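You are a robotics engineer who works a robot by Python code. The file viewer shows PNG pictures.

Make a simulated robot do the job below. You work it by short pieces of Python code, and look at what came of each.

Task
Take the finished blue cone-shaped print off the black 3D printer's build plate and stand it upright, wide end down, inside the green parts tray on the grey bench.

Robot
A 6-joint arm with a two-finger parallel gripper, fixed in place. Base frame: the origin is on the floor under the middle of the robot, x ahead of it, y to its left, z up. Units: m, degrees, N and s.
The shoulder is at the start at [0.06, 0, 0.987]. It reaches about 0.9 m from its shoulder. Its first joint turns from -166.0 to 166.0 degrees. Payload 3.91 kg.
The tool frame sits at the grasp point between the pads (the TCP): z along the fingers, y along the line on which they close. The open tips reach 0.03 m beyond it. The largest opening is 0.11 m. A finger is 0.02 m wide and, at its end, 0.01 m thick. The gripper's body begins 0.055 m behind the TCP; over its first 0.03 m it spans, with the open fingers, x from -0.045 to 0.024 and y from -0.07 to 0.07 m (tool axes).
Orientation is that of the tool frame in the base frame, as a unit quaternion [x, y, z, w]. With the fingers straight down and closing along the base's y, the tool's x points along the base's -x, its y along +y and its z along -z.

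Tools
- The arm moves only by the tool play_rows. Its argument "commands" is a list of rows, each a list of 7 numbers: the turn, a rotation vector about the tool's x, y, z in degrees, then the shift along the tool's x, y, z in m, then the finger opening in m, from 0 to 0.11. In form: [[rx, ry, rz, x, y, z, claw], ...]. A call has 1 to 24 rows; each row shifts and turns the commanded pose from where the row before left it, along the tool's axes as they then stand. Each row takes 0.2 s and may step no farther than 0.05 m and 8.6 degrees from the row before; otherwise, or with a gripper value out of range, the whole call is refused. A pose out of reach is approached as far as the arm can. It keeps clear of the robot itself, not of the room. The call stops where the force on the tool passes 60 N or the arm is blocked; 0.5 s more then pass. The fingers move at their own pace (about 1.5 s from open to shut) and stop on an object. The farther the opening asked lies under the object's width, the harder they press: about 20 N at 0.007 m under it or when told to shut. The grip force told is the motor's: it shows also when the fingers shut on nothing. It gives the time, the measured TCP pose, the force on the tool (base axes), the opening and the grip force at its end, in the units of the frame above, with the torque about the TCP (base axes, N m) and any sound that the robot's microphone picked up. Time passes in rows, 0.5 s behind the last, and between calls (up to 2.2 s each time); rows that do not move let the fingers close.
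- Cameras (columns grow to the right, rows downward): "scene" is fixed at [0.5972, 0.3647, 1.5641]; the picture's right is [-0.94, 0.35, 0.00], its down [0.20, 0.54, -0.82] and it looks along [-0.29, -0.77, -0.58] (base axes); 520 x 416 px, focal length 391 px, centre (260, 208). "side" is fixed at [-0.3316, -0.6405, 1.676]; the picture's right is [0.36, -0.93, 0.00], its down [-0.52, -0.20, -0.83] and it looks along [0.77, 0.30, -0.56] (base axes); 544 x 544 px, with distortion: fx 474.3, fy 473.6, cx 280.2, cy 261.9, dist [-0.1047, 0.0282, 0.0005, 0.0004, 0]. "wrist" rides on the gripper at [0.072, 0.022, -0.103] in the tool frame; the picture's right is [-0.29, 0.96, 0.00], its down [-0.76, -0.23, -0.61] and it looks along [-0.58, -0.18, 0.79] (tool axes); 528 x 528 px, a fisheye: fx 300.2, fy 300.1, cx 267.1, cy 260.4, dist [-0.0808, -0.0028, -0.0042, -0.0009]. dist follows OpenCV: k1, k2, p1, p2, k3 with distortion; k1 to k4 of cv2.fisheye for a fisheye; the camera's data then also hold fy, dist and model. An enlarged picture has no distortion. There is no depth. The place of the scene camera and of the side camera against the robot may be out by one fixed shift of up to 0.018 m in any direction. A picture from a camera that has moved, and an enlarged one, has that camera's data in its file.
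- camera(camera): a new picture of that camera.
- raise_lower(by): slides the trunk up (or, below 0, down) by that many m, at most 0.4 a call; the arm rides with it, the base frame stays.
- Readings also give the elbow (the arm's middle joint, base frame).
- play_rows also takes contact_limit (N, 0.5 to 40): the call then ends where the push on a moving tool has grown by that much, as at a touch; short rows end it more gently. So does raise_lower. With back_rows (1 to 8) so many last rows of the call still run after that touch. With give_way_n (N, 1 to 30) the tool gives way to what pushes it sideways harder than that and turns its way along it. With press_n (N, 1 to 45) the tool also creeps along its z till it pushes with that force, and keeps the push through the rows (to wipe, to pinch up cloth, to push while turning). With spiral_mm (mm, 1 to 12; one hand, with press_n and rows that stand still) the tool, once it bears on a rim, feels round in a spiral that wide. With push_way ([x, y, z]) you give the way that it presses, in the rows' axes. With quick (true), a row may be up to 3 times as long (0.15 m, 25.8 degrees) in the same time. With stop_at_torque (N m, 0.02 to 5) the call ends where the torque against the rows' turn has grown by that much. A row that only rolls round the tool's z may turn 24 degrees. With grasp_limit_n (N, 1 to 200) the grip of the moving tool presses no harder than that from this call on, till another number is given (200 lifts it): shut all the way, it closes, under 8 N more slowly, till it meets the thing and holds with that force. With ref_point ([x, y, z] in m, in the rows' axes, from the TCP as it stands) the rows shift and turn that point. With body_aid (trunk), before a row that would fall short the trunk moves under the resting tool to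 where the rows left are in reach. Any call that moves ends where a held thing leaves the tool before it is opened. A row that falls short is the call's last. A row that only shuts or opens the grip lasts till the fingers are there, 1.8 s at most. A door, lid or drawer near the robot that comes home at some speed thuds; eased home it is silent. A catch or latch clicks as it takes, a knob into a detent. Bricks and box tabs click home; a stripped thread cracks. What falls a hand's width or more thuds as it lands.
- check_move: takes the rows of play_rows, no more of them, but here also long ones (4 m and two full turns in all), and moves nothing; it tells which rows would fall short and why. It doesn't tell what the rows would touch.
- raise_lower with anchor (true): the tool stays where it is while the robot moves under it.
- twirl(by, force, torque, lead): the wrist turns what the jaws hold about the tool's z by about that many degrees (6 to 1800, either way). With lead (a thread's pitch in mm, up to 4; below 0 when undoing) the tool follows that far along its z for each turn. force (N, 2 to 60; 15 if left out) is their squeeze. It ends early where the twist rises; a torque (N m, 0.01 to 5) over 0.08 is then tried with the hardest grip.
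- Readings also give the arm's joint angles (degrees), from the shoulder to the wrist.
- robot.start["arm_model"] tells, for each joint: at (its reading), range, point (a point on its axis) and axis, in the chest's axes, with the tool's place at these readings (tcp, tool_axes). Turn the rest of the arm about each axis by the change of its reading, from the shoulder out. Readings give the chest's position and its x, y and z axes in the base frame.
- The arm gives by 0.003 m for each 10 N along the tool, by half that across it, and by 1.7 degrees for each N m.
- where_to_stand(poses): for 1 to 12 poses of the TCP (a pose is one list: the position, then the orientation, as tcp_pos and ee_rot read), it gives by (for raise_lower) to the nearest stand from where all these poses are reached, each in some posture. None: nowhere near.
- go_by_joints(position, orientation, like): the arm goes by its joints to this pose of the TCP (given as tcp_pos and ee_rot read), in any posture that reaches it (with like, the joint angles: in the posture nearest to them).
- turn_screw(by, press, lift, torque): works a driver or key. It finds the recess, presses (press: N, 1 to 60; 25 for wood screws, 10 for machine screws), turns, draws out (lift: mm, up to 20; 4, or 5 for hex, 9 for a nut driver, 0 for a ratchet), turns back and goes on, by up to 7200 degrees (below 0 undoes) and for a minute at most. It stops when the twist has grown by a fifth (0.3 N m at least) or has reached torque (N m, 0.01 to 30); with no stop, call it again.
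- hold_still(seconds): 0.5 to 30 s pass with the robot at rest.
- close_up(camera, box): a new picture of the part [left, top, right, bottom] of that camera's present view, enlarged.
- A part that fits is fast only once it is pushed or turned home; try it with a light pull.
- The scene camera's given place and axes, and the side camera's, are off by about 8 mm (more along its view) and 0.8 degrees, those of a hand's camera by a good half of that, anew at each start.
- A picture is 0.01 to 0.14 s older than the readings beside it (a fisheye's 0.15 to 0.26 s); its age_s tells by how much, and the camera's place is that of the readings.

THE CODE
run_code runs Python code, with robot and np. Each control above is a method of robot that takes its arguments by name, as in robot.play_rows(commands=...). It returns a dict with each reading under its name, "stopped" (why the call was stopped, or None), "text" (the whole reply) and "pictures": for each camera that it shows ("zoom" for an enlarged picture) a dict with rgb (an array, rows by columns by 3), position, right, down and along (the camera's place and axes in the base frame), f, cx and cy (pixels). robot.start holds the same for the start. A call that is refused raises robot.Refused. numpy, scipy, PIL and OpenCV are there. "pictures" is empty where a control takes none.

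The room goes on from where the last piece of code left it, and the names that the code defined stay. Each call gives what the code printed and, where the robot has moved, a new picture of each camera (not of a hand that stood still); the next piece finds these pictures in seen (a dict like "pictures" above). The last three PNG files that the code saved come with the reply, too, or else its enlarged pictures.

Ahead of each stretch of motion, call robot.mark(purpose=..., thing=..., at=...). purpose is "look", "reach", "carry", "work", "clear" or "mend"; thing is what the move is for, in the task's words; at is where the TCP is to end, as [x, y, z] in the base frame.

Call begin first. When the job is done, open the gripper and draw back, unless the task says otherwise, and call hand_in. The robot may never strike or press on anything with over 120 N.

Request:
begin()

```text
The code runs in /workdir/runs/start0.
time_s: 0.0
tcp_pos: [0.0293, -0.3237, 1.2641]
ee_rot: [0.001, 1.0, -0.002, 0.0]
force: [-0.5, 0.4, 0.2]
ft_torque: [0.01, 0.01, 0.03]
finger_gap: 0.11
gripper_force: 0.2
joint angles: [95.3, 5.9, 0.0, 58.6, 0.0, 115.2, -95.3]
elbow: [0.0575, -0.0097, 1.3551]
trunk travel left (down, up): [-0.427, 0.163]
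chest position: [0.0008, 0.0013, 0.9868]
chest axes: [[1.0, -0.0004, 0.0003], [0.0004, 1.0, 0.0001], [-0.0003, -0.0001, 1.0]]
at 0 s; pictures: scene, wrist, side
```

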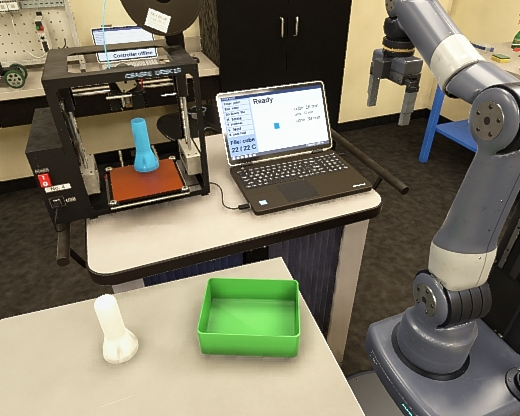

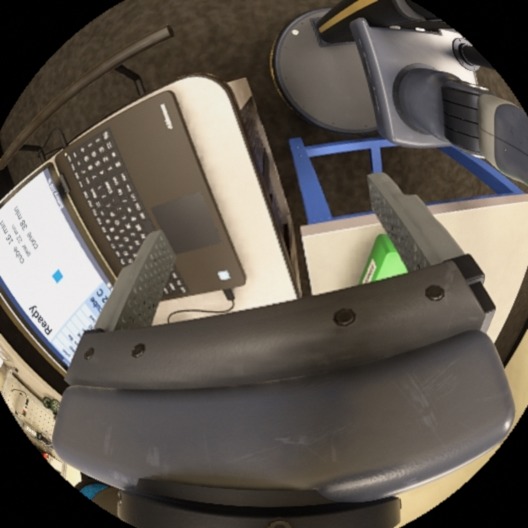

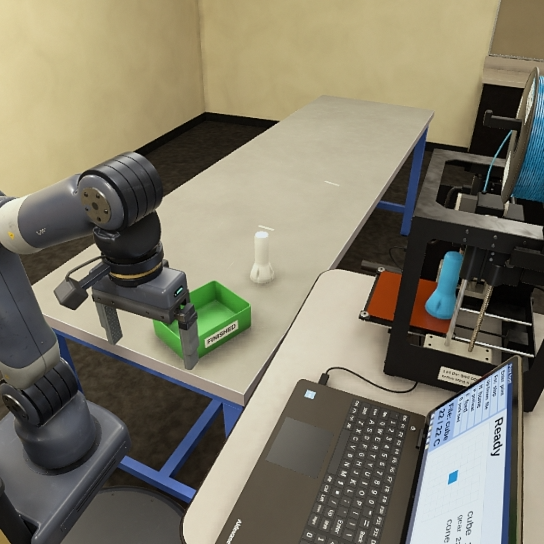

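```python
print(robot.start.keys())
print(robot.start['arm_model'])
for k,v in robot.start['pictures'].items():
    print(k,{a:b for a,b in v.items() if a!='rgb'})
r1=robot.close_up(camera='scene',box=[20,20,240,240])
r2=robot.close_up(camera='side',box=[344,180,544,400])
r3=robot.close_up(camera='scene',box=[100,100,200,200])
for r in (r1,r2,r3):
    print({a:(b if a!='rgb' else b.shape) for a,b in r['pictures']['zoom'].items()})
```

```text
dict_keys(['stopped', 'text', 'time_s', 'tcp_pos', 'ee_rot', 'force', 'ft_torque', 'finger_gap', 'gripper_force', 'joint angles', 'elbow', 'trunk travel left (down, up)', 'chest position', 'chest axes', 'pictures', 'arm_model'])
{'at': [95.34, 5.94, 0.0, 58.61, 0.0, 115.16, -95.31], 'range': [[-164.0, 164.0], [-84.0, 118.0], [0.0, 0.0], [2.0, 152.0], [-164.0, 164.0], [-115.0, 115.0], [-172.0, 172.0]], 'point': [[0.0603, 0.0001, -0.1655], [0.0603, 0.0001, 0.0001], [0.0593, -0.0112, 0.1088], [0.0597, -0.0077, 0.3653], [0.0495, -0.1172, 0.3844], [0.0303, -0.3226, 0.4826], [0.0303, -0.323, 0.4126]], 'axis': [[-0.0003, -0.0001, -1.0], [0.9957, -0.093, -0.0003], [0.0, 0.0, 0.0], [0.9957, -0.093, -0.0003], [-0.0838, -0.899, 0.4298], [0.9957, -0.093, -0.0004], [-0.0009, -0.0051, -1.0]], 'slides': [False, False, False, False, False, False, False], 'tcp': [0.0302, -0.3236, 0.2776], 'tool_axes': [[-1.0, 0.0005, 0.0009], [0.0005, 1.0, -0.0051], [-0.0009, -0.0051, -1.0]]}
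scene {'position': array([0.5972, 0.3647, 1.5641]), 'right': array([-0.9364,  0.3509,  0.    ]), 'down': array([ 0.2021,  0.5392, -0.8176]), 'along': array([-0.2869, -0.7656, -0.5758]), 'f': 390.7, 'cx': 260.0, 'cy': 208.0, 'age_s': 0.034}
wrist {'position': array([-0.043 , -0.301 ,  1.3663]), 'right': array([ 0.2915,  0.9566, -0.0052]), 'down': array([ 0.7596, -0.2282,  0.6091]), 'along': array([ 0.5814, -0.1814, -0.7932]), 'f': 300.2, 'cx': 267.1, 'cy': 260.4, 'fy': 300.1, 'dist': array([-0.0808, -0.0028, -0.0042, -0.0009]), 'model': 'fisheye', 'age_s': 0.174}
side {'position': array([-0.3316, -0.6405,  1.676 ]), 'right': array([ 0.3647, -0.9311,  0.    ]), 'down': array([-0.522 , -0.2045, -0.8281]), 'along': array([ 0.771 ,  0.302 , -0.5606]), 'f': 474.3, 'cx': 280.2, 'cy': 261.9, 'fy': 473.6, 'dist': array([-0.1047,  0.0282,  0.0005,  0.0004,  0.    ]), 'model': 'radial', 'age_s': 0.05}
{'position': array([0.5972, 0.3647, 1.5641]), 'right': array([-0.9364,  0.3509,  0.    ]), 'down': array([ 0.2021,  0.5392, -0.8176]), 'along': array([-0.2869, -0.7656, -0.5758]), 'f': 738.8, 'cx': 491.6, 'cy': 355.5, 'age_s': 0.034, 'rgb': (416, 520, 3)}
{'position': array([-0.3316, -0.6405,  1.676 ]), 'right': array([ 0.3647, -0.9311,  0.    ]), 'down': array([-0.522 , -0.2045, -0.8281]), 'along': array([ 0.771 ,  0.302 , -0.5606]), 'f': 1128.0, 'cx': -130.3, 'cy': 202.1, 'age_s': 0.05, 'rgb': (544, 544, 3)}
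{'position': array([0.5972, 0.3647, 1.5641]), 'right': array([-0.9364,  0.3509,  0.    ]), 'down': array([ 0.2021,  0.5392, -0.8176]), 'along': array([-0.2869, -0.7656, -0.5758]), 'f': 1625.4, 'cx': 717.6, 'cy': 449.3, 'age_s': 0.034, 'rgb': (416, 520, 3)}
at 0 s; pictures: 002_zoom.png, 003_zoom.png, 004_zoom.png
```

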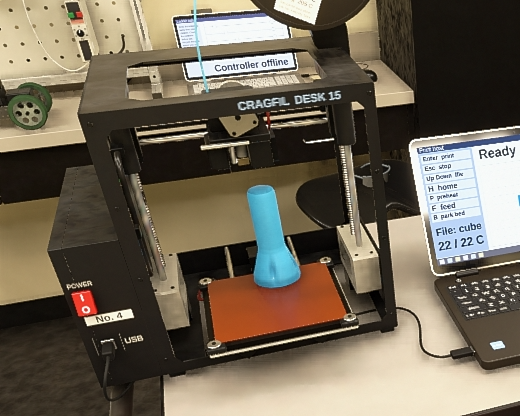

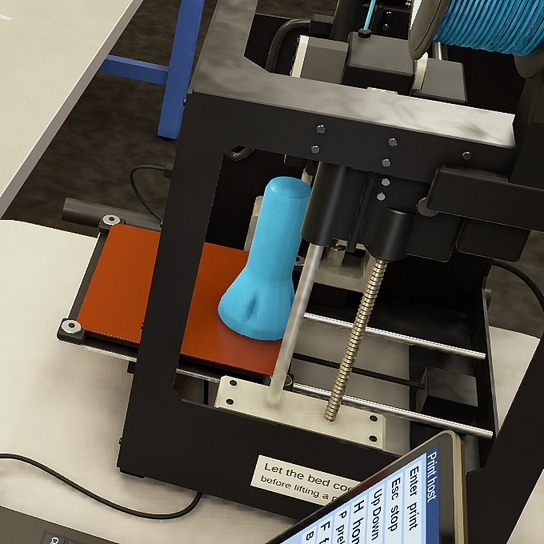

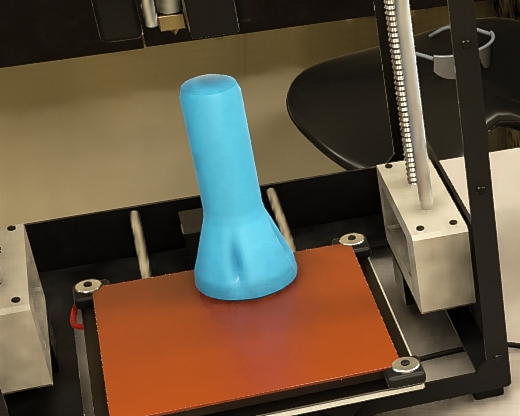

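```python
Z={}
Z['s_print']=r3['pictures']['zoom']; Z['s_printer']=r1['pictures']['zoom']; Z['d_printer']=r2['pictures']['zoom']
a=robot.close_up(camera='scene',box=[210,75,340,175])
b=robot.close_up(camera='side',box=[420,340,510,430])
c=robot.close_up(camera='side',box=[400,235,490,325])
Z['d_print']=c['pictures']['zoom']
```

```text
at 0 s; pictures: 005_zoom.png, 006_zoom.png, 007_zoom.png
```

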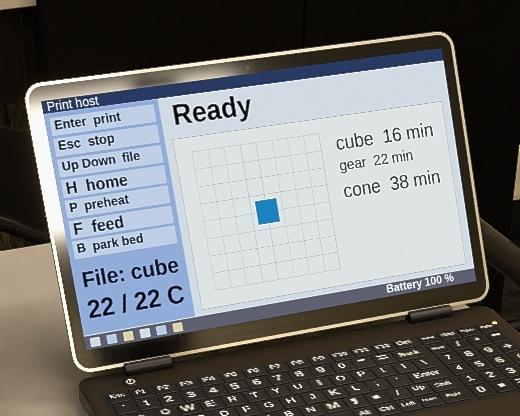

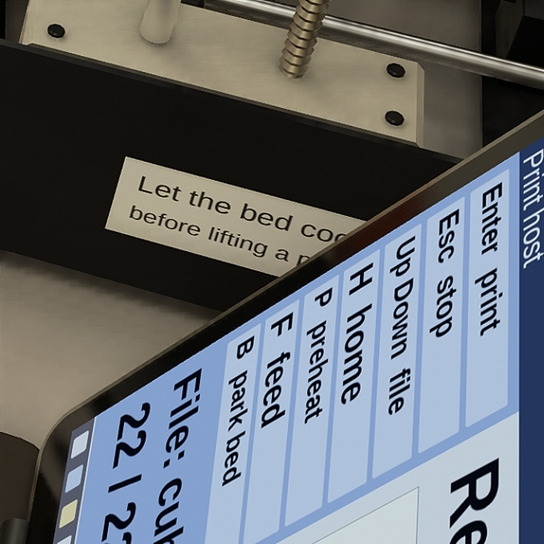

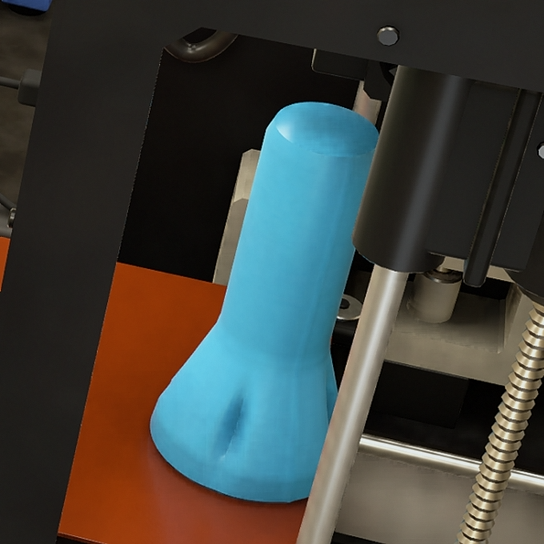

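```python
import cv2
from PIL import Image, ImageDraw
from scipy.spatial.transform import Rotation as Rot
np.set_printoptions(precision=4,suppress=True)
def ray(c,u,v):
    fx=c['f']; fy=c.get('fy',fx)
    K=np.array([[fx,0,c['cx']],[0,fy,c['cy']],[0,0,1.]])
    p=np.array([[[u,v]]],float)
    if c.get('model')=='fisheye':
        x,y=cv2.fisheye.undistortPoints(p,K,np.array(c['dist'],float))[0,0]
    elif c.get('dist') is not None:
        x,y=cv2.undistortPoints(p,K,np.array(c['dist'],float))[0,0]
    else:
        x,y=(u-c['cx'])/fx,(v-c['cy'])/fy
    d=x*np.array(c['right'])+y*np.array(c['down'])+np.array(c['along'])
    return np.array(c['position'],float),d/np.linalg.norm(d)
def proj(c,P):
    P=np.atleast_2d(P)-np.array(c['position'])
    q=np.stack([P@c['right'],P@c['down'],P@c['along']],1)
    fx=c['f']; fy=c.get('fy',fx)
    K=np.array([[fx,0,c['cx']],[0,fy,c['cy']],[0,0,1.]])
    if c.get('model')=='fisheye':
        return cv2.fisheye.projectPoints(q[None].astype(float),np.zeros(3),np.zeros(3),K,np.array(c['dist'],float))[0][0]
    d=np.array(c['dist'],float) if c.get('dist') is not None else np.zeros(5)
    return cv2.projectPoints(q.astype(float),np.zeros(3),np.zeros(3),K,d)[0][:,0]
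def tri(*obs):
    A=np.zeros((3,3));b=np.zeros(3);R=[]
    for c,u,v in obs:
        o,d=ray(c,u,v);M=np.eye(3)-np.outer(d,d);A+=M;b+=M@o;R.append((o,M))
    P=np.linalg.solve(A,b)
    return P,[round(float(np.linalg.norm(M@(P-o))),4) for o,M in R]
def onz(c,u,v,z):
    o,d=ray(c,u,v);return o+d*(z-o[2])/d[2]
S=robot.start['pictures']['scene'];D=robot.start['pictures']['side'];W0=robot.start['pictures']['wrist']
print('top',tri((Z['s_print'],209,85),(Z['d_print'],323,128)))
print('base',tri((Z['s_print'],246,272),(Z['d_print'],246,437)))
print('bed screw front-left(scene)',tri((Z['s_printer'],214,345),(Z['d_printer'],112,219)))
print('bed screw front-right(scene)',tri((Z['s_print'],405,363),(Z['d_printer'],71,326)))
print('frame top front right',tri((Z['s_printer'],371,79),(Z['d_printer'],190,91)))
print('frame bot front right',tri((Z['s_printer'],396,325),(Z['d_printer'],118,470)))
a=robot.close_up(camera='scene',box=[185,265,315,369]);Z['s_tray']=a['pictures']['zoom']
a=robot.close_up(camera='side',box=[145,260,265,380]);Z['d_tray']=a['pictures']['zoom']
a=robot.close_up(camera='side',box=[40,190,240,390]);Z['d_hand']=a['pictures']['zoom']
```

```text
top (array([ 0.554 , -0.6819,  1.1477]), [0.0042, 0.0042])
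base (array([ 0.5523, -0.6824,  1.0092]), [0.005, 0.005])
bed screw front-left(scene) (array([ 0.6568, -0.5257,  1.0062]), [0.0029, 0.0029])
bed screw front-right(scene) (array([ 0.4724, -0.5263,  1.009 ]), [0.005, 0.005])
frame top front right (array([ 0.3973, -0.5971,  1.3053]), [0.006, 0.006])
frame bot front right (array([ 0.3911, -0.5963,  0.9324]), [0.0072, 0.0072])
at 0 s; pictures: 008_zoom.png, 009_zoom.png, 010_zoom.png
```

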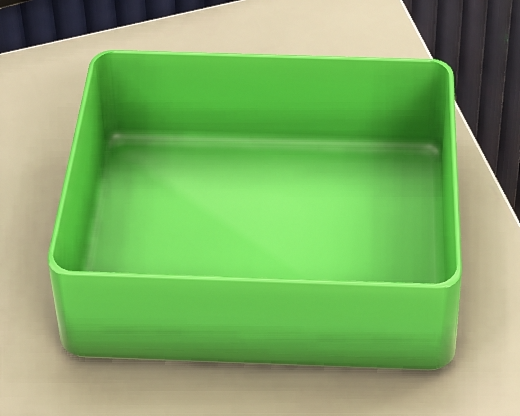

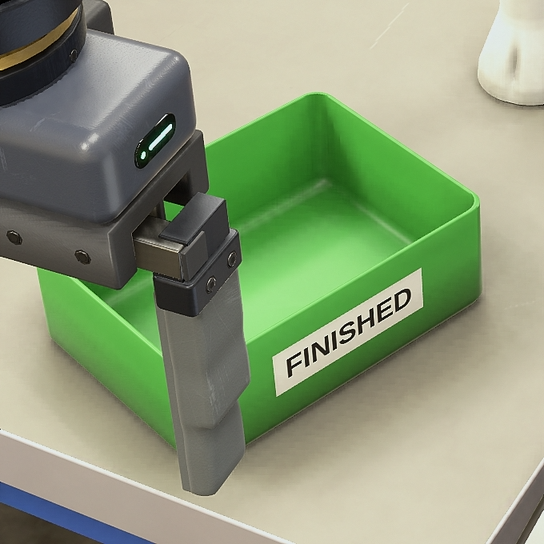

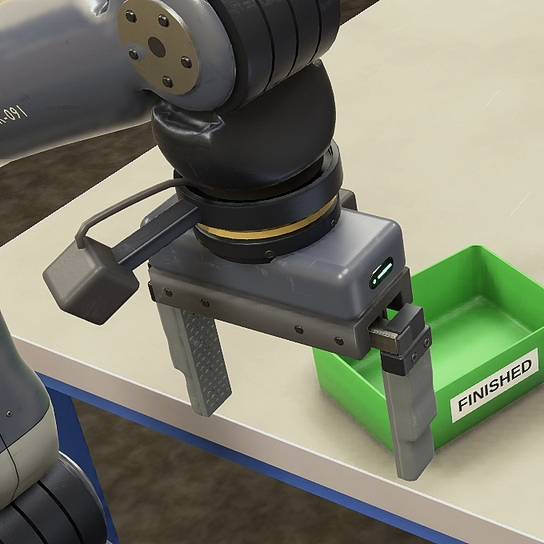

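```python
def cu(name,cam,box):
    a=robot.close_up(camera=cam,box=box);Z[name]=a['pictures']['zoom'];return Z[name]
cu('s_hand','scene',[340,25,460,125])
cu('s_top','scene',[100,40,210,128])
cu('d_top','side',[400,140,530,270])
print('tray far-left(scene) corner',tri((Z['s_tray'],95,53),(Z['d_tray'],479,198)))
print('tray near-left',tri((Z['s_tray'],52,270),(Z['d_tray'],317,93)))
print('tray far-left floor',tri((Z['s_tray'],112,137),(Z['d_tray'],470,290)))
```

```text
tray far-left(scene) corner (array([ 0.4847, -0.2462,  0.9419]), [0.0042, 0.0042])
tray near-left (array([ 0.5396, -0.1165,  0.9402]), [0.0037, 0.0037])
tray far-left floor (array([ 0.4802, -0.2411,  0.8775]), [0.0051, 0.0051])
at 0 s; pictures: 011_zoom.png, 012_zoom.png, 013_zoom.png
```

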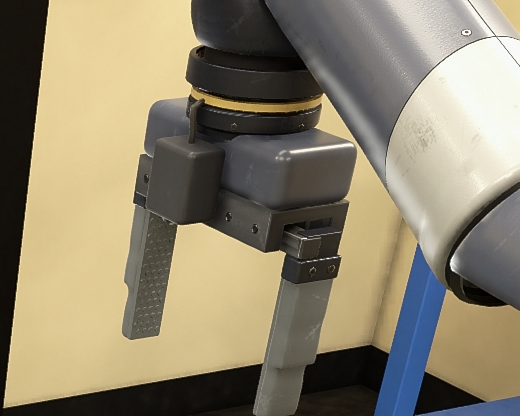

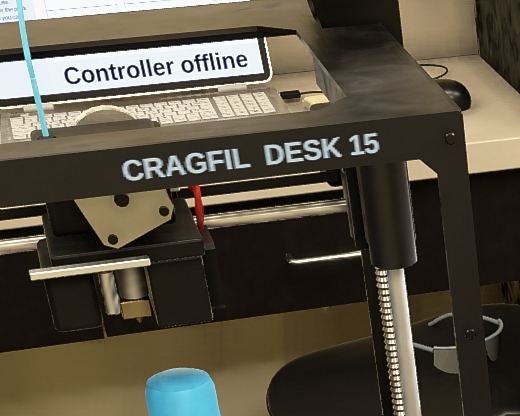

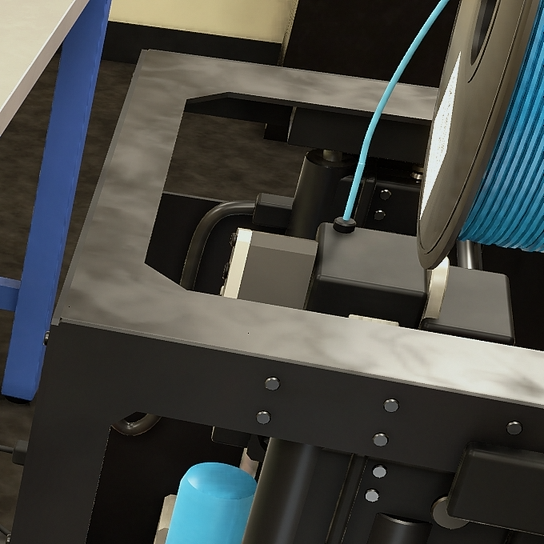

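```python
p0=np.array(robot.start['tcp_pos']);R0=Rot.from_quat(robot.start['ee_rot'])
def tips(p,R,g=0.11):
    return np.array([p+R.apply([x,s*(g/2+t),0.03]) for s in (-1,1) for t in (0,0.01) for x in (-0.01,0.01)])
def show(c,P,name,lines=None,col=(255,0,0),scale=2):
    im=Image.fromarray(c['rgb']).resize((c['rgb'].shape[1]*scale,c['rgb'].shape[0]*scale),Image.LANCZOS);d=ImageDraw.Draw(im)
    if P is not None:
        for i,(u,v) in enumerate((proj(c,P)+0.5)*scale):
            d.ellipse([u-2,v-2,u+2,v+2],fill=col);d.text((u+3,v),str(i),fill=col)
    for L in (lines or []):
        d.line([tuple(x) for x in (proj(c,np.array(L))+0.5)*scale],fill=col,width=1)
    im.save(name)
cu('s_tips','scene',[345,62,432,132]);cu('d_tips','side',[100,280,205,385])
T=tips(p0,R0);print(T)
show(Z['s_tips'],T,'a.png');show(Z['d_tips'],T,'b.png');show(W0,T,'c.png')
```

```text
[[ 0.0392 -0.3788  1.2343]
 [ 0.0192 -0.3788  1.2343]
 [ 0.0392 -0.3888  1.2344]
 [ 0.0192 -0.3888  1.2344]
 [ 0.0394 -0.2688  1.2339]
 [ 0.0194 -0.2688  1.2339]
 [ 0.0394 -0.2588  1.2338]
 [ 0.0194 -0.2588  1.2338]]
at 0 s; pictures: a.png, b.png, c.png
```

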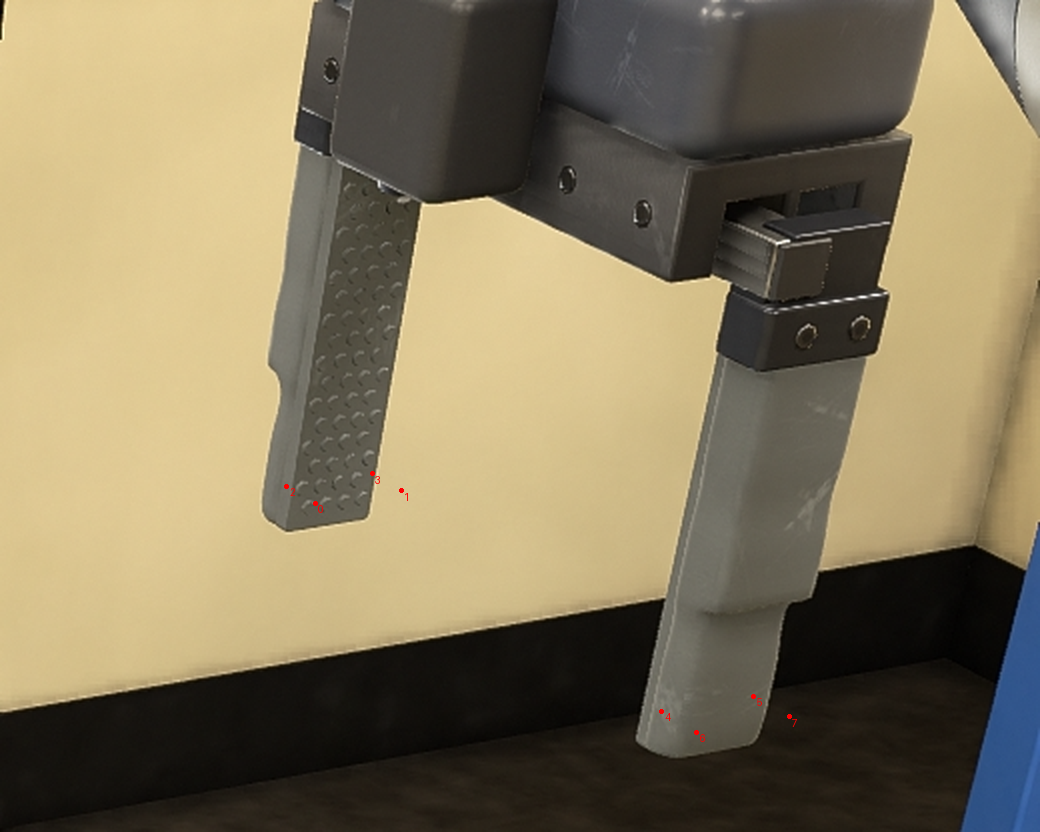

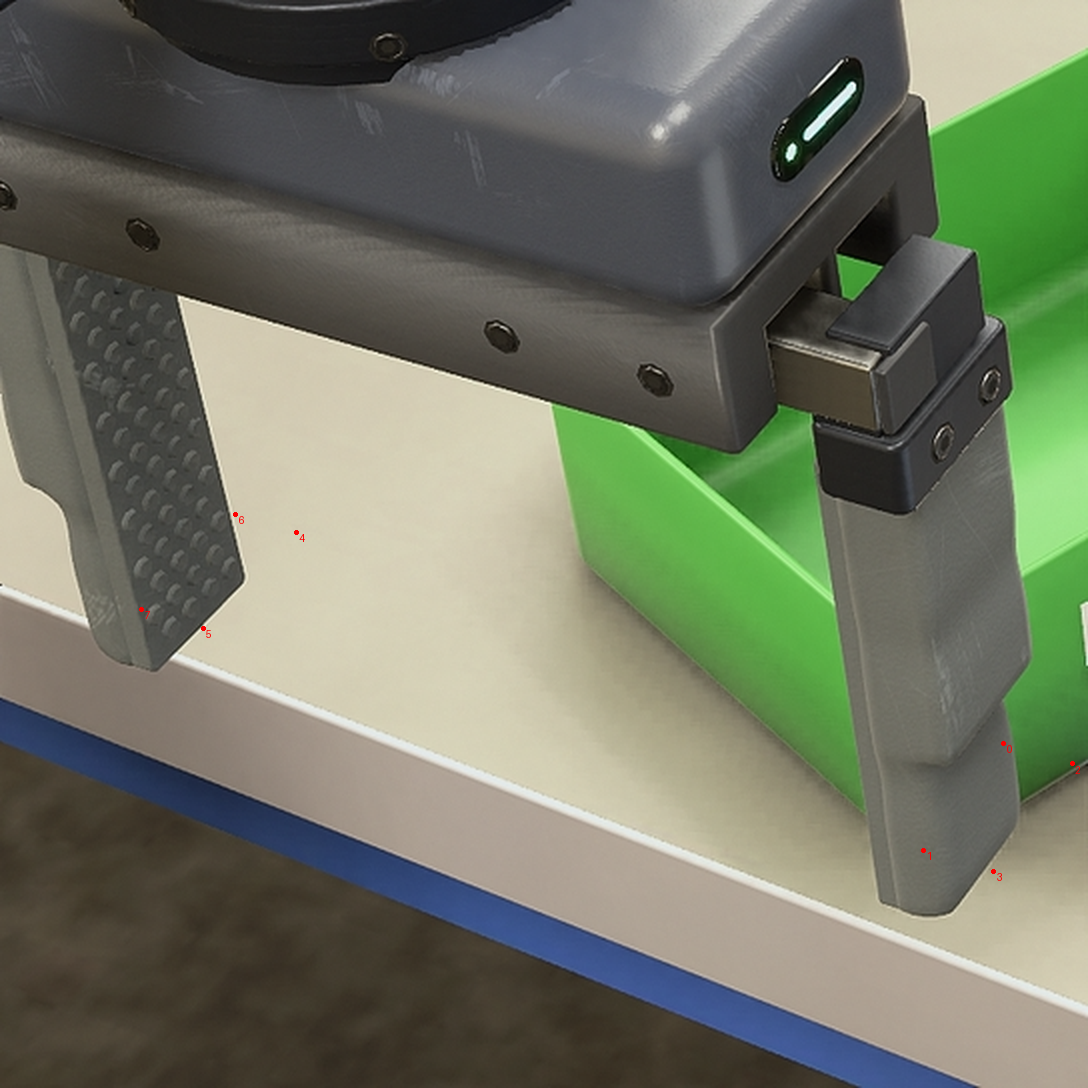

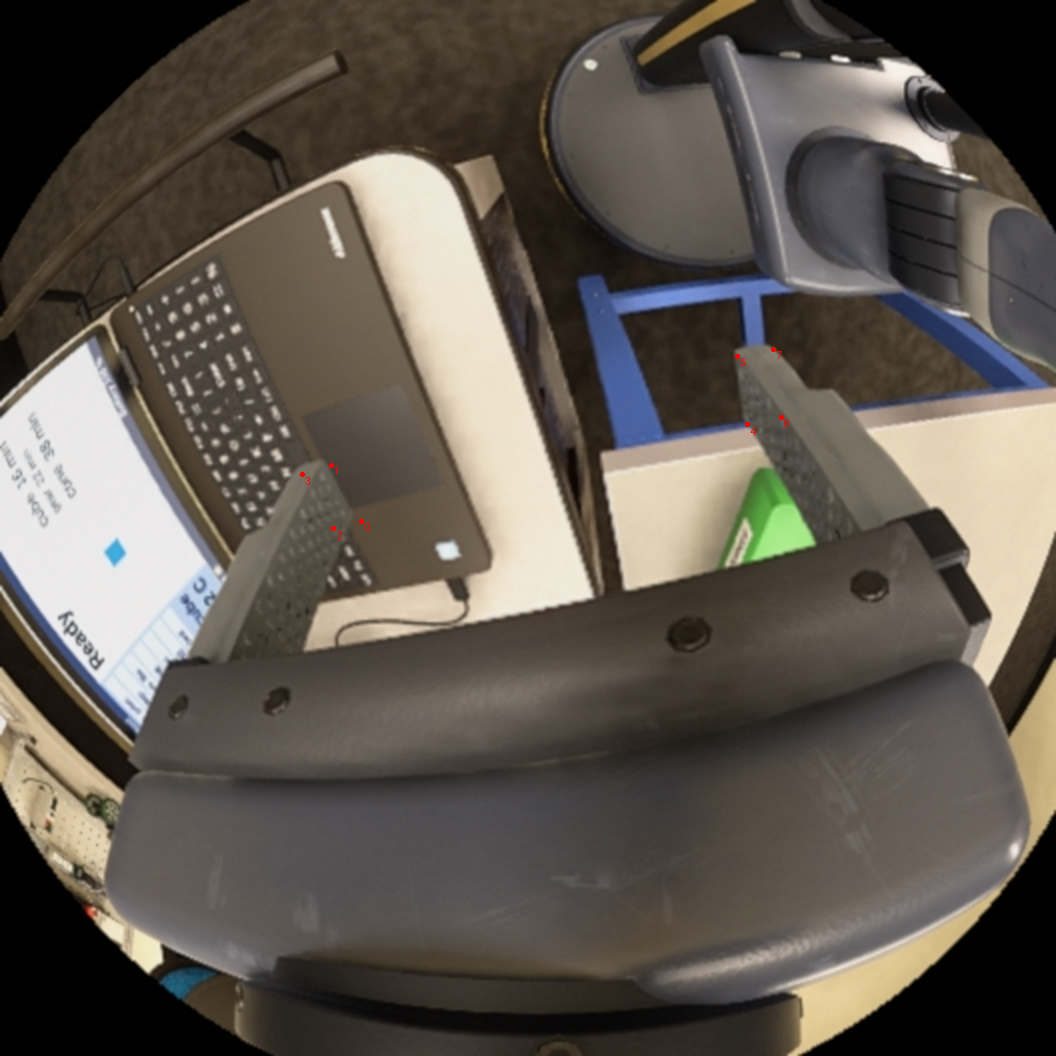

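```python
cu('s_lap','scene',[205,75,395,227]);cu('d_lap','side',[230,330,530,544]);cu('w_lap','wrist',[20,60,330,370])
for n,f in (('s_lap','a'),('d_lap','b'),('w_lap','c')): show(Z[n],None,f+'.png')
print({a:b for a,b in Z['w_lap'].items() if a!='rgb'})
```

```text
{'position': array([-0.043 , -0.301 ,  1.3663]), 'right': array([ 0.2915,  0.9566, -0.0052]), 'down': array([ 0.7596, -0.2282,  0.6091]), 'along': array([ 0.5814, -0.1814, -0.7932]), 'f': 191.6, 'cx': 410.7, 'cy': 410.7, 'age_s': 0.174}
at 0 s; pictures: a.png, b.png, c.png
```

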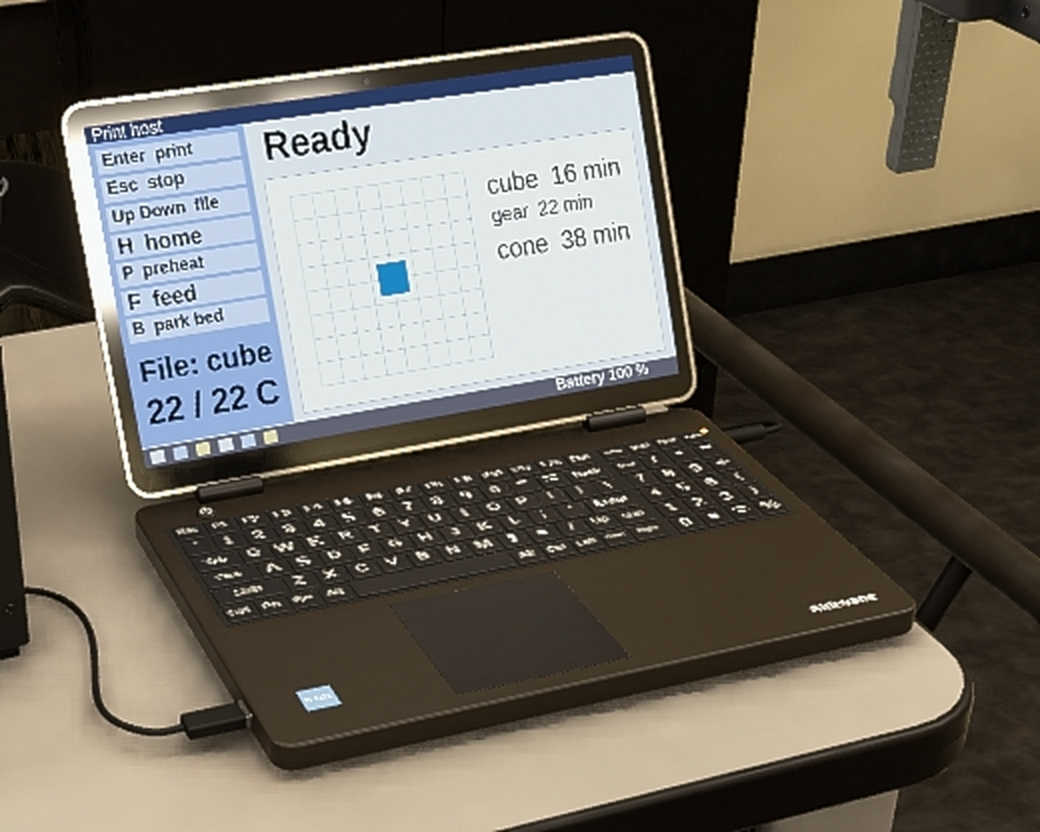

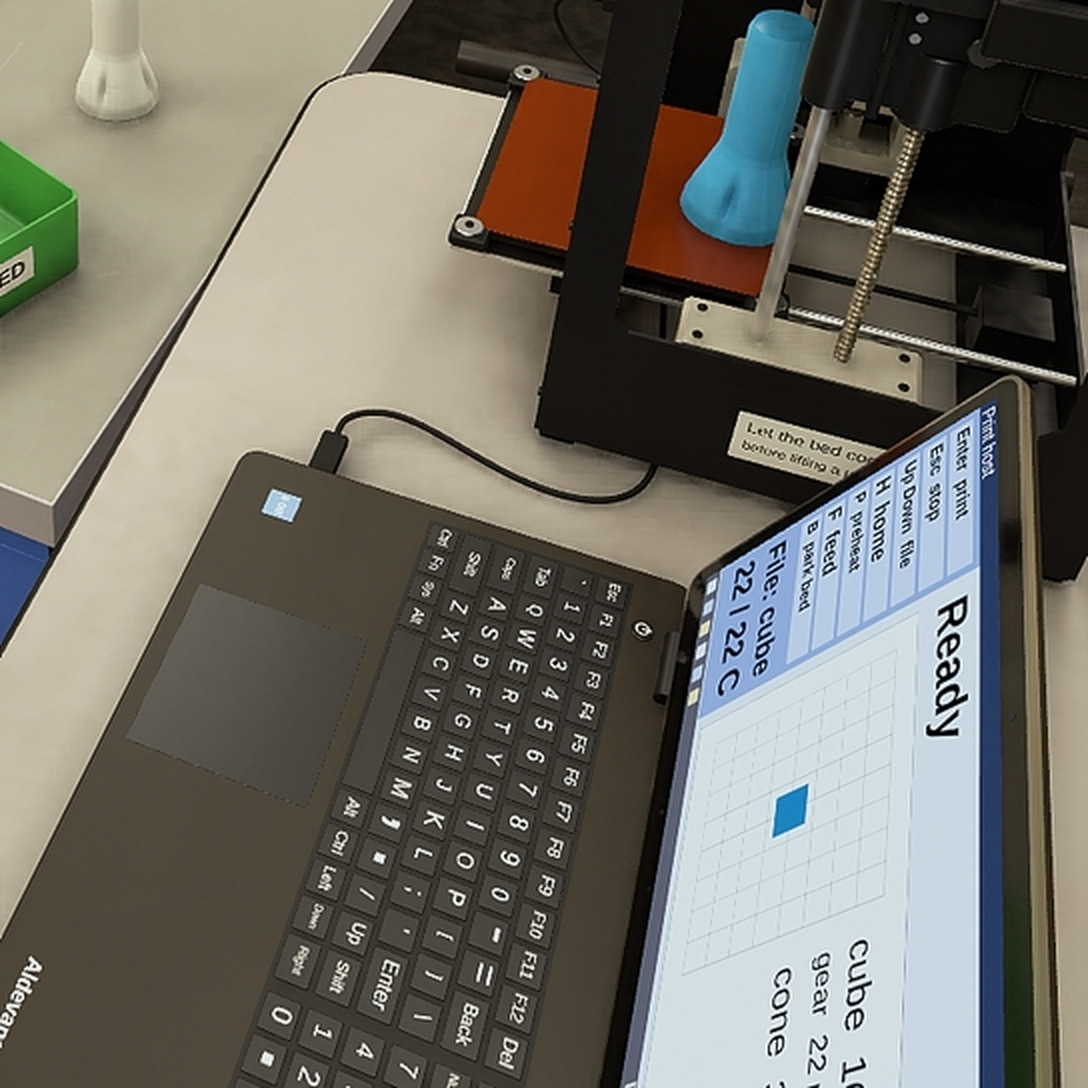

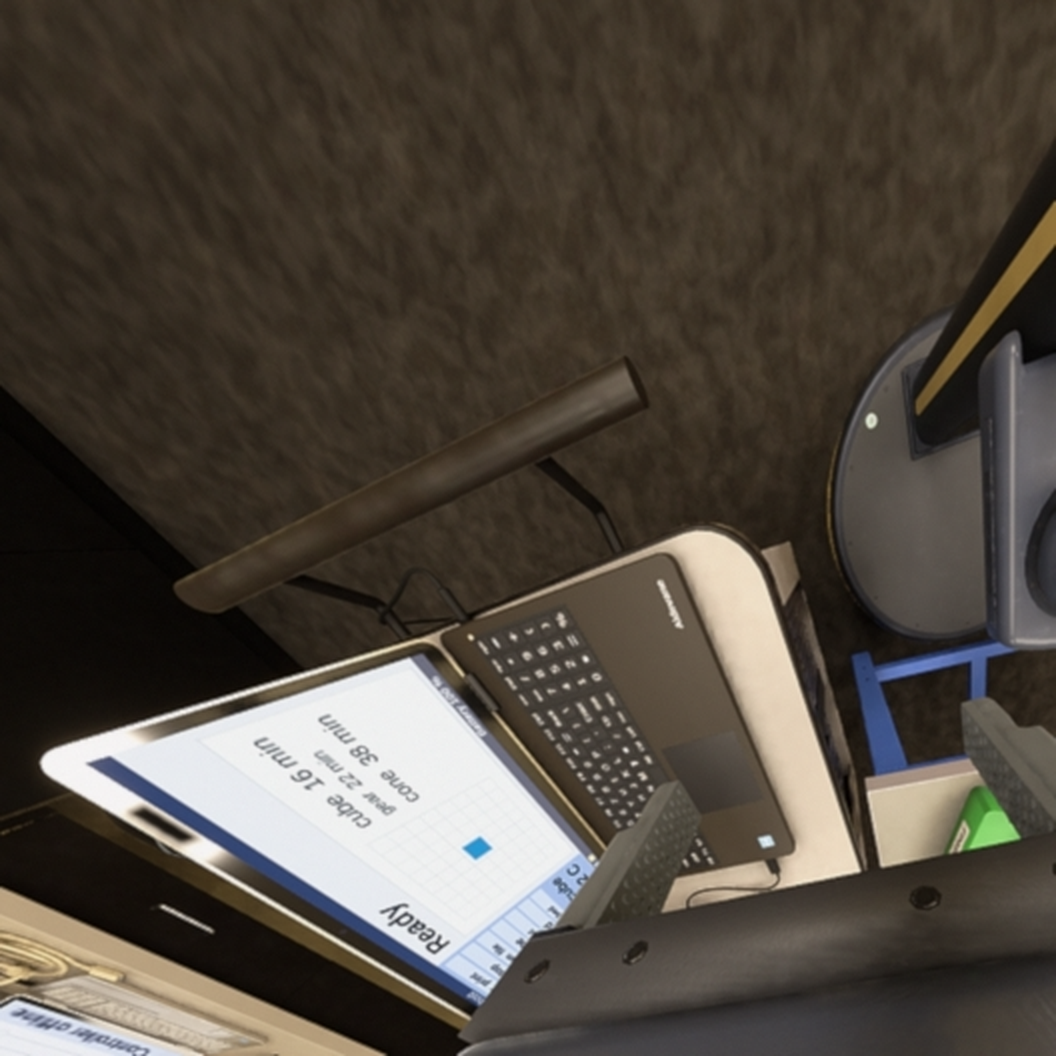

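```python
from scipy.optimize import least_squares
Z['s_0']=S;Z['d_0']=D;Z['w_0']=W0
toolR={'w_0':R0,'w_lap':R0}
def h(n,u,v): return (n,u/2,v/2)
known=[(T[0],[h('s_tips',286,532),h('w_0',353,515)]),(T[1],[h('s_tips',371,519),h('d_tips',879,903),h('w_0',323,459)]),
       (T[4],[h('s_tips',636,741),h('d_tips',246,579),h('w_0',745,417)]),(T[5],[h('d_tips',154,673),h('w_0',735,349)])]
free={'logo':[h('s_lap',318.5,697.5),h('d_lap',281.5,505),h('w_lap',766.5,841.5)],
 'sq':[h('s_lap',393.5,278),h('d_lap',790.5,811),h('w_lap',476.5,848.5)],
 'pad1':[h('s_lap',629,656),h('d_lap',127,741),h('w_lap',735,731)],
 'pad2':[h('s_lap',457,694),h('d_lap',201,584),h('w_lap',762,796)],
 'pad3':[h('s_lap',556,571),h('d_lap',306,808),h('w_lap',661,749)],
 'pow':[h('s_lap',206,511),h('d_lap',642,629)],
 'scrTL':[h('s_lap',84,128),h('d_lap',995,398)],
 'scrTR':[h('s_lap',631,55),h('w_lap',88,763)],
 'scr1':[('s_printer',214,345),('d_printer',112,219)],
 'scr2':[('s_print',405,363),('d_printer',71,326)],
 'scr3':[('s_print',351,239),('d_print',341,305)],
 'ftr':[('s_top',460,111),('d_top',59,322)],
 'ftl':[('s_printer',78,113),('d_top',143,49)],
 'trayA':[('s_tray',95,53),('d_tray',479,198)],
 'trayB':[('s_tray',52,270),('d_tray',317,93)],
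 'bench':[('s_0',281.5,258),h('d_lap',51,503),h('w_lap',866,790)],
 'top':[('s_print',209,85),('d_print',323,128)],
}
def fix(n,x):
    c=dict(Z[n]);k={'s':0,'d':1,'w':2}[n[0]]
    dp=x[6*k:6*k+3].copy();dr=x[6*k+3:6*k+6].copy()
    if k==2: dp=toolR[n].apply(dp);dr=toolR[n].apply(dr)
    else: dp=dp+x[18:21]
    Q=Rot.from_rotvec(dr);c['position']=np.array(c['position'])+dp
    for a in('right','down','along'):c[a]=Q.apply(np.array(c[a],float))
    return c
def resid(x,verbose=False):
    r=[]
    for nm,P,obs in [('k',P,o) for P,o in known]+[(k,None,o) for k,o in free.items()]:
        ob=[(fix(n,x),u,v) for n,u,v in obs]
        if P is None:P=tri(*ob)[0]
        e=[]
        for (c,u,v),o_ in zip(ob,obs):
            o,d=ray(c,u,v);w=P-o;L=np.linalg.norm(w)
            s=0.003 if o_[0][0]=='w' else 0.001
            r+=list(np.cross(d,w/L)/s);e.append(round(np.linalg.norm(np.cross(d,w))*1000,1))
        if verbose:print(nm,P,e)
    pri=np.array([.006]*3+[.009]*3+[.006]*3+[.009]*3+[.003]*3+[.005]*3+[.008]*3)
    return np.r_[r,x/pri]
X=least_squares(resid,np.zeros(21),x_scale=0.01,diff_step=None).x
print(X.reshape(-1,3));_=resid(X,True)
C=lambda n:fix(n,X)
```

```text
[[-0.0067  0.0012  0.0024]
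 [-0.0097 -0.0133 -0.0065]
 [ 0.0068 -0.0014 -0.0008]
 [-0.0005 -0.0023 -0.0026]
 [-0.003   0.0003  0.0005]
 [-0.0008  0.0039 -0.002 ]
 [ 0.0001 -0.0004  0.0028]]
k [ 0.0392 -0.3788  1.2343] [np.float64(1.9), np.float64(0.5)]
k [ 0.0192 -0.3788  1.2343] [np.float64(1.8), np.float64(1.2), np.float64(0.2)]
k [ 0.0394 -0.2688  1.2339] [np.float64(2.6), np.float64(0.8), np.float64(0.4)]
k [ 0.0194 -0.2688  1.2339] [np.float64(1.3), np.float64(0.3)]
logo [ 0.2679 -0.4765  0.9576] [np.float64(1.9), np.float64(2.4), np.float64(0.7)]
sq [ 0.1147 -0.7406  1.055 ] [np.float64(3.1), np.float64(2.9), np.float64(0.3)]
pad1 [ 0.1039 -0.451   0.9571] [np.float64(2.2), np.float64(2.8), np.float64(1.9)]
pad2 [ 0.1996 -0.4542  0.9565] [np.float64(2.8), np.float64(1.9), np.float64(2.4)]
pad3 [ 0.1006 -0.543   0.9578] [np.float64(1.8), np.float64(1.5), np.float64(0.8)]
pow [ 0.2585 -0.6772  0.9593] [np.float64(3.7), np.float64(3.7)]
scrTL [ 0.283  -0.7968  1.1508] [np.float64(4.2), np.float64(4.2)]
scrTR [-0.0624 -0.7913  1.1509] [np.float64(2.6), np.float64(2.6)]
scr1 [ 0.6516 -0.5321  1.0199] [np.float64(3.1), np.float64(3.1)]
scr2 [ 0.468  -0.5315  1.0218] [np.float64(3.4), np.float64(3.4)]
scr3 [ 0.495  -0.6853  1.0781] [np.float64(38.9), np.float64(38.9)]
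ftr [ 0.3862 -0.6025  1.3148] [np.float64(2.6), np.float64(2.6)]
ftl [ 0.7305 -0.601   1.3151] [np.float64(5.6), np.float64(5.6)]
trayA [ 0.4839 -0.2531  0.952 ] [np.float64(1.6), np.float64(1.6)]
trayB [ 0.5399 -0.1239  0.9494] [np.float64(0.9), np.float64(0.9)]
bench [ 0.2767 -0.3271  0.8809] [np.float64(1.1), np.float64(2.4), np.float64(2.4)]
top [ 0.5457 -0.6856  1.1619] [np.float64(4.6), np.float64(4.6)]
at 0 s; pictures: none, as the robot has not moved
```

```python
free['scr3']=[('s_print',88,286),('d_print',341,305)]
X=least_squares(resid,np.zeros(21),x_scale=0.01,loss='soft_l1',f_scale=2).x
print(X.reshape(-1,3));_=resid(X,True)
def ony(c,u,v,y):
    o,d=ray(c,u,v);return o+d*(y-o[1])/d[1]
```

```text
[[-0.0027 -0.0043  0.0032]
 [ 0.0002 -0.007  -0.0089]
 [ 0.0031  0.0032 -0.0003]
 [-0.0087 -0.0051 -0.0021]
 [-0.003   0.0003  0.0008]
 [-0.0003  0.0034 -0.0025]
 [ 0.0007 -0.0018  0.0053]]
k [ 0.0392 -0.3788  1.2343] [np.float64(0.3), np.float64(0.4)]
k [ 0.0192 -0.3788  1.2343] [np.float64(0.5), np.float64(0.3), np.float64(0.1)]
k [ 0.0394 -0.2688  1.2339] [np.float64(0.2), np.float64(0.3), np.float64(0.3)]
k [ 0.0194 -0.2688  1.2339] [np.float64(0.2), np.float64(0.2)]
logo [ 0.2687 -0.4769  0.9564] [np.float64(0.3), np.float64(0.7), np.float64(1.0)]
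sq [ 0.1158 -0.7421  1.053 ] [np.float64(0.4), np.float64(0.3), np.float64(0.6)]
pad1 [ 0.1042 -0.4516  0.9558] [np.float64(1.1), np.float64(2.0), np.float64(2.2)]
pad2 [ 0.2002 -0.4546  0.9553] [np.float64(0.9), np.float64(1.6), np.float64(2.1)]
pad3 [ 0.1011 -0.5438  0.9562] [np.float64(0.7), np.float64(0.7), np.float64(0.8)]
pow [ 0.2596 -0.678   0.957 ] [np.float64(0.1), np.float64(0.1)]
scrTL [ 0.2854 -0.7976  1.1487] [np.float64(0.0), np.float64(0.0)]
scrTR [-0.0623 -0.7924  1.1487] [np.float64(0.9), np.float64(0.9)]
scr1 [ 0.6527 -0.5317  1.019 ] [np.float64(0.9), np.float64(0.9)]
scr2 [ 0.4694 -0.5313  1.0207] [np.float64(0.4), np.float64(0.4)]
scr3 [ 0.652  -0.714   1.0192] [np.float64(0.2), np.float64(0.2)]
ftr [ 0.3896 -0.6007  1.3139] [np.float64(0.1), np.float64(0.1)]
ftl [ 0.7319 -0.5992  1.3146] [np.float64(0.7), np.float64(0.7)]
trayA [ 0.4844 -0.2535  0.9513] [np.float64(0.2), np.float64(0.2)]
trayB [ 0.5401 -0.1248  0.9487] [np.float64(0.2), np.float64(0.2)]
bench [ 0.277  -0.3275  0.8798] [np.float64(1.5), np.float64(1.8), np.float64(1.9)]
top [ 0.5478 -0.6851  1.1607] [np.float64(0.0), np.float64(0.0)]
at 0 s; pictures: none, as the robot has not moved
```

```python
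print('bar low edge',ony(C('s_top'),200,184,-0.600),ony(C('s_top'),415,158,-0.600),ony(C('s_top'),438,176,-0.600))
print('left post',ony(C('s_printer'),108,140,-0.6))
print('nozzle if y=-0.71..',[ony(C('s_top'),139,322,y) for y in(-0.68,-0.72,-0.76)])
print('front rod',[ony(C('s_top'),90,270,y) for y in(-0.66,-0.68,-0.70)])
print('motor front top corners',tri((C('d_top'),240,229),(C('s_top'),66,146)),[onz(C('d_top'),240,229,z) for z in (1.27,1.29,1.3)])
print('filament entry',tri((C('d_top'),345,222),(C('s_top'),46,137)))
print('bed corners',tri((C('s_printer'),210,341),(C('d_printer'),113,226)), tri((C('s_print'),399,366),(C('d_printer'),76,325)))
print('base',tri((C('s_print'),246,272),(C('d_print'),246,437)))
for uv in [(95,53),(52,270),(458,285),(452,63)]: print('rim',onz(C('s_tray'),*uv,0.95))
print('white',tri((C('s_0'),120,350),(C('d_lap'),117/2,97/2)))
def circ(x,y,z,r):
    t=np.linspace(0,2*np.pi,40);return np.c_[x+r*np.cos(t),y+r*np.sin(t),z+0*t]
px,py=0.548,-0.6855
L=[circ(px,py,1.017,0.038),circ(px,py,1.065,0.0225),circ(px,py,1.157,0.0205)]
show(C('s_print'),None,'a.png',L);show(C('d_print'),None,'b.png',L)
cu('s_head','scene',[90,65,177,135]);show(C('s_head'),None,'c.png')
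```

```text
bar low edge [ 0.5232 -0.6     1.2925] [ 0.4153 -0.6     1.2932] [ 0.4045 -0.6     1.2829]
left post [ 0.7104 -0.6     1.281 ]
nozzle if y=-0.71.. [array([ 0.5626, -0.68  ,  1.1989]), array([ 0.5613, -0.72  ,  1.1845]), array([ 0.5601, -0.76  ,  1.1701])]
front rod [array([ 0.5823, -0.66  ,  1.2373]), array([ 0.582 , -0.68  ,  1.2307]), array([ 0.5818, -0.7   ,  1.2241])]
motor front top corners (array([ 0.5779, -0.6683,  1.2923]), [0.0071, 0.0071]) [array([ 0.6118, -0.6677,  1.27  ]), array([ 0.566 , -0.6663,  1.29  ]), array([ 0.5432, -0.6656,  1.3   ])]
filament entry (array([ 0.5889, -0.7132,  1.2925]), [0.0003, 0.0003])
bed corners (array([ 0.6533, -0.5367,  1.0171]), [0.0053, 0.0053]) (array([ 0.4737, -0.5344,  1.0184]), [0.0007, 0.0007])
base (array([ 0.5476, -0.6863,  1.0227]), [0.0002, 0.0002])
rim [ 0.4843 -0.255   0.95  ]
rim [ 0.5403 -0.1239  0.95  ]
rim [ 0.3641 -0.0461  0.95  ]
rim [ 0.3048 -0.1765  0.95  ]
white (array([ 0.6923, -0.1949,  0.8792]), [0.0, 0.0])
at 0 s; pictures: a.png, b.png, c.png
```

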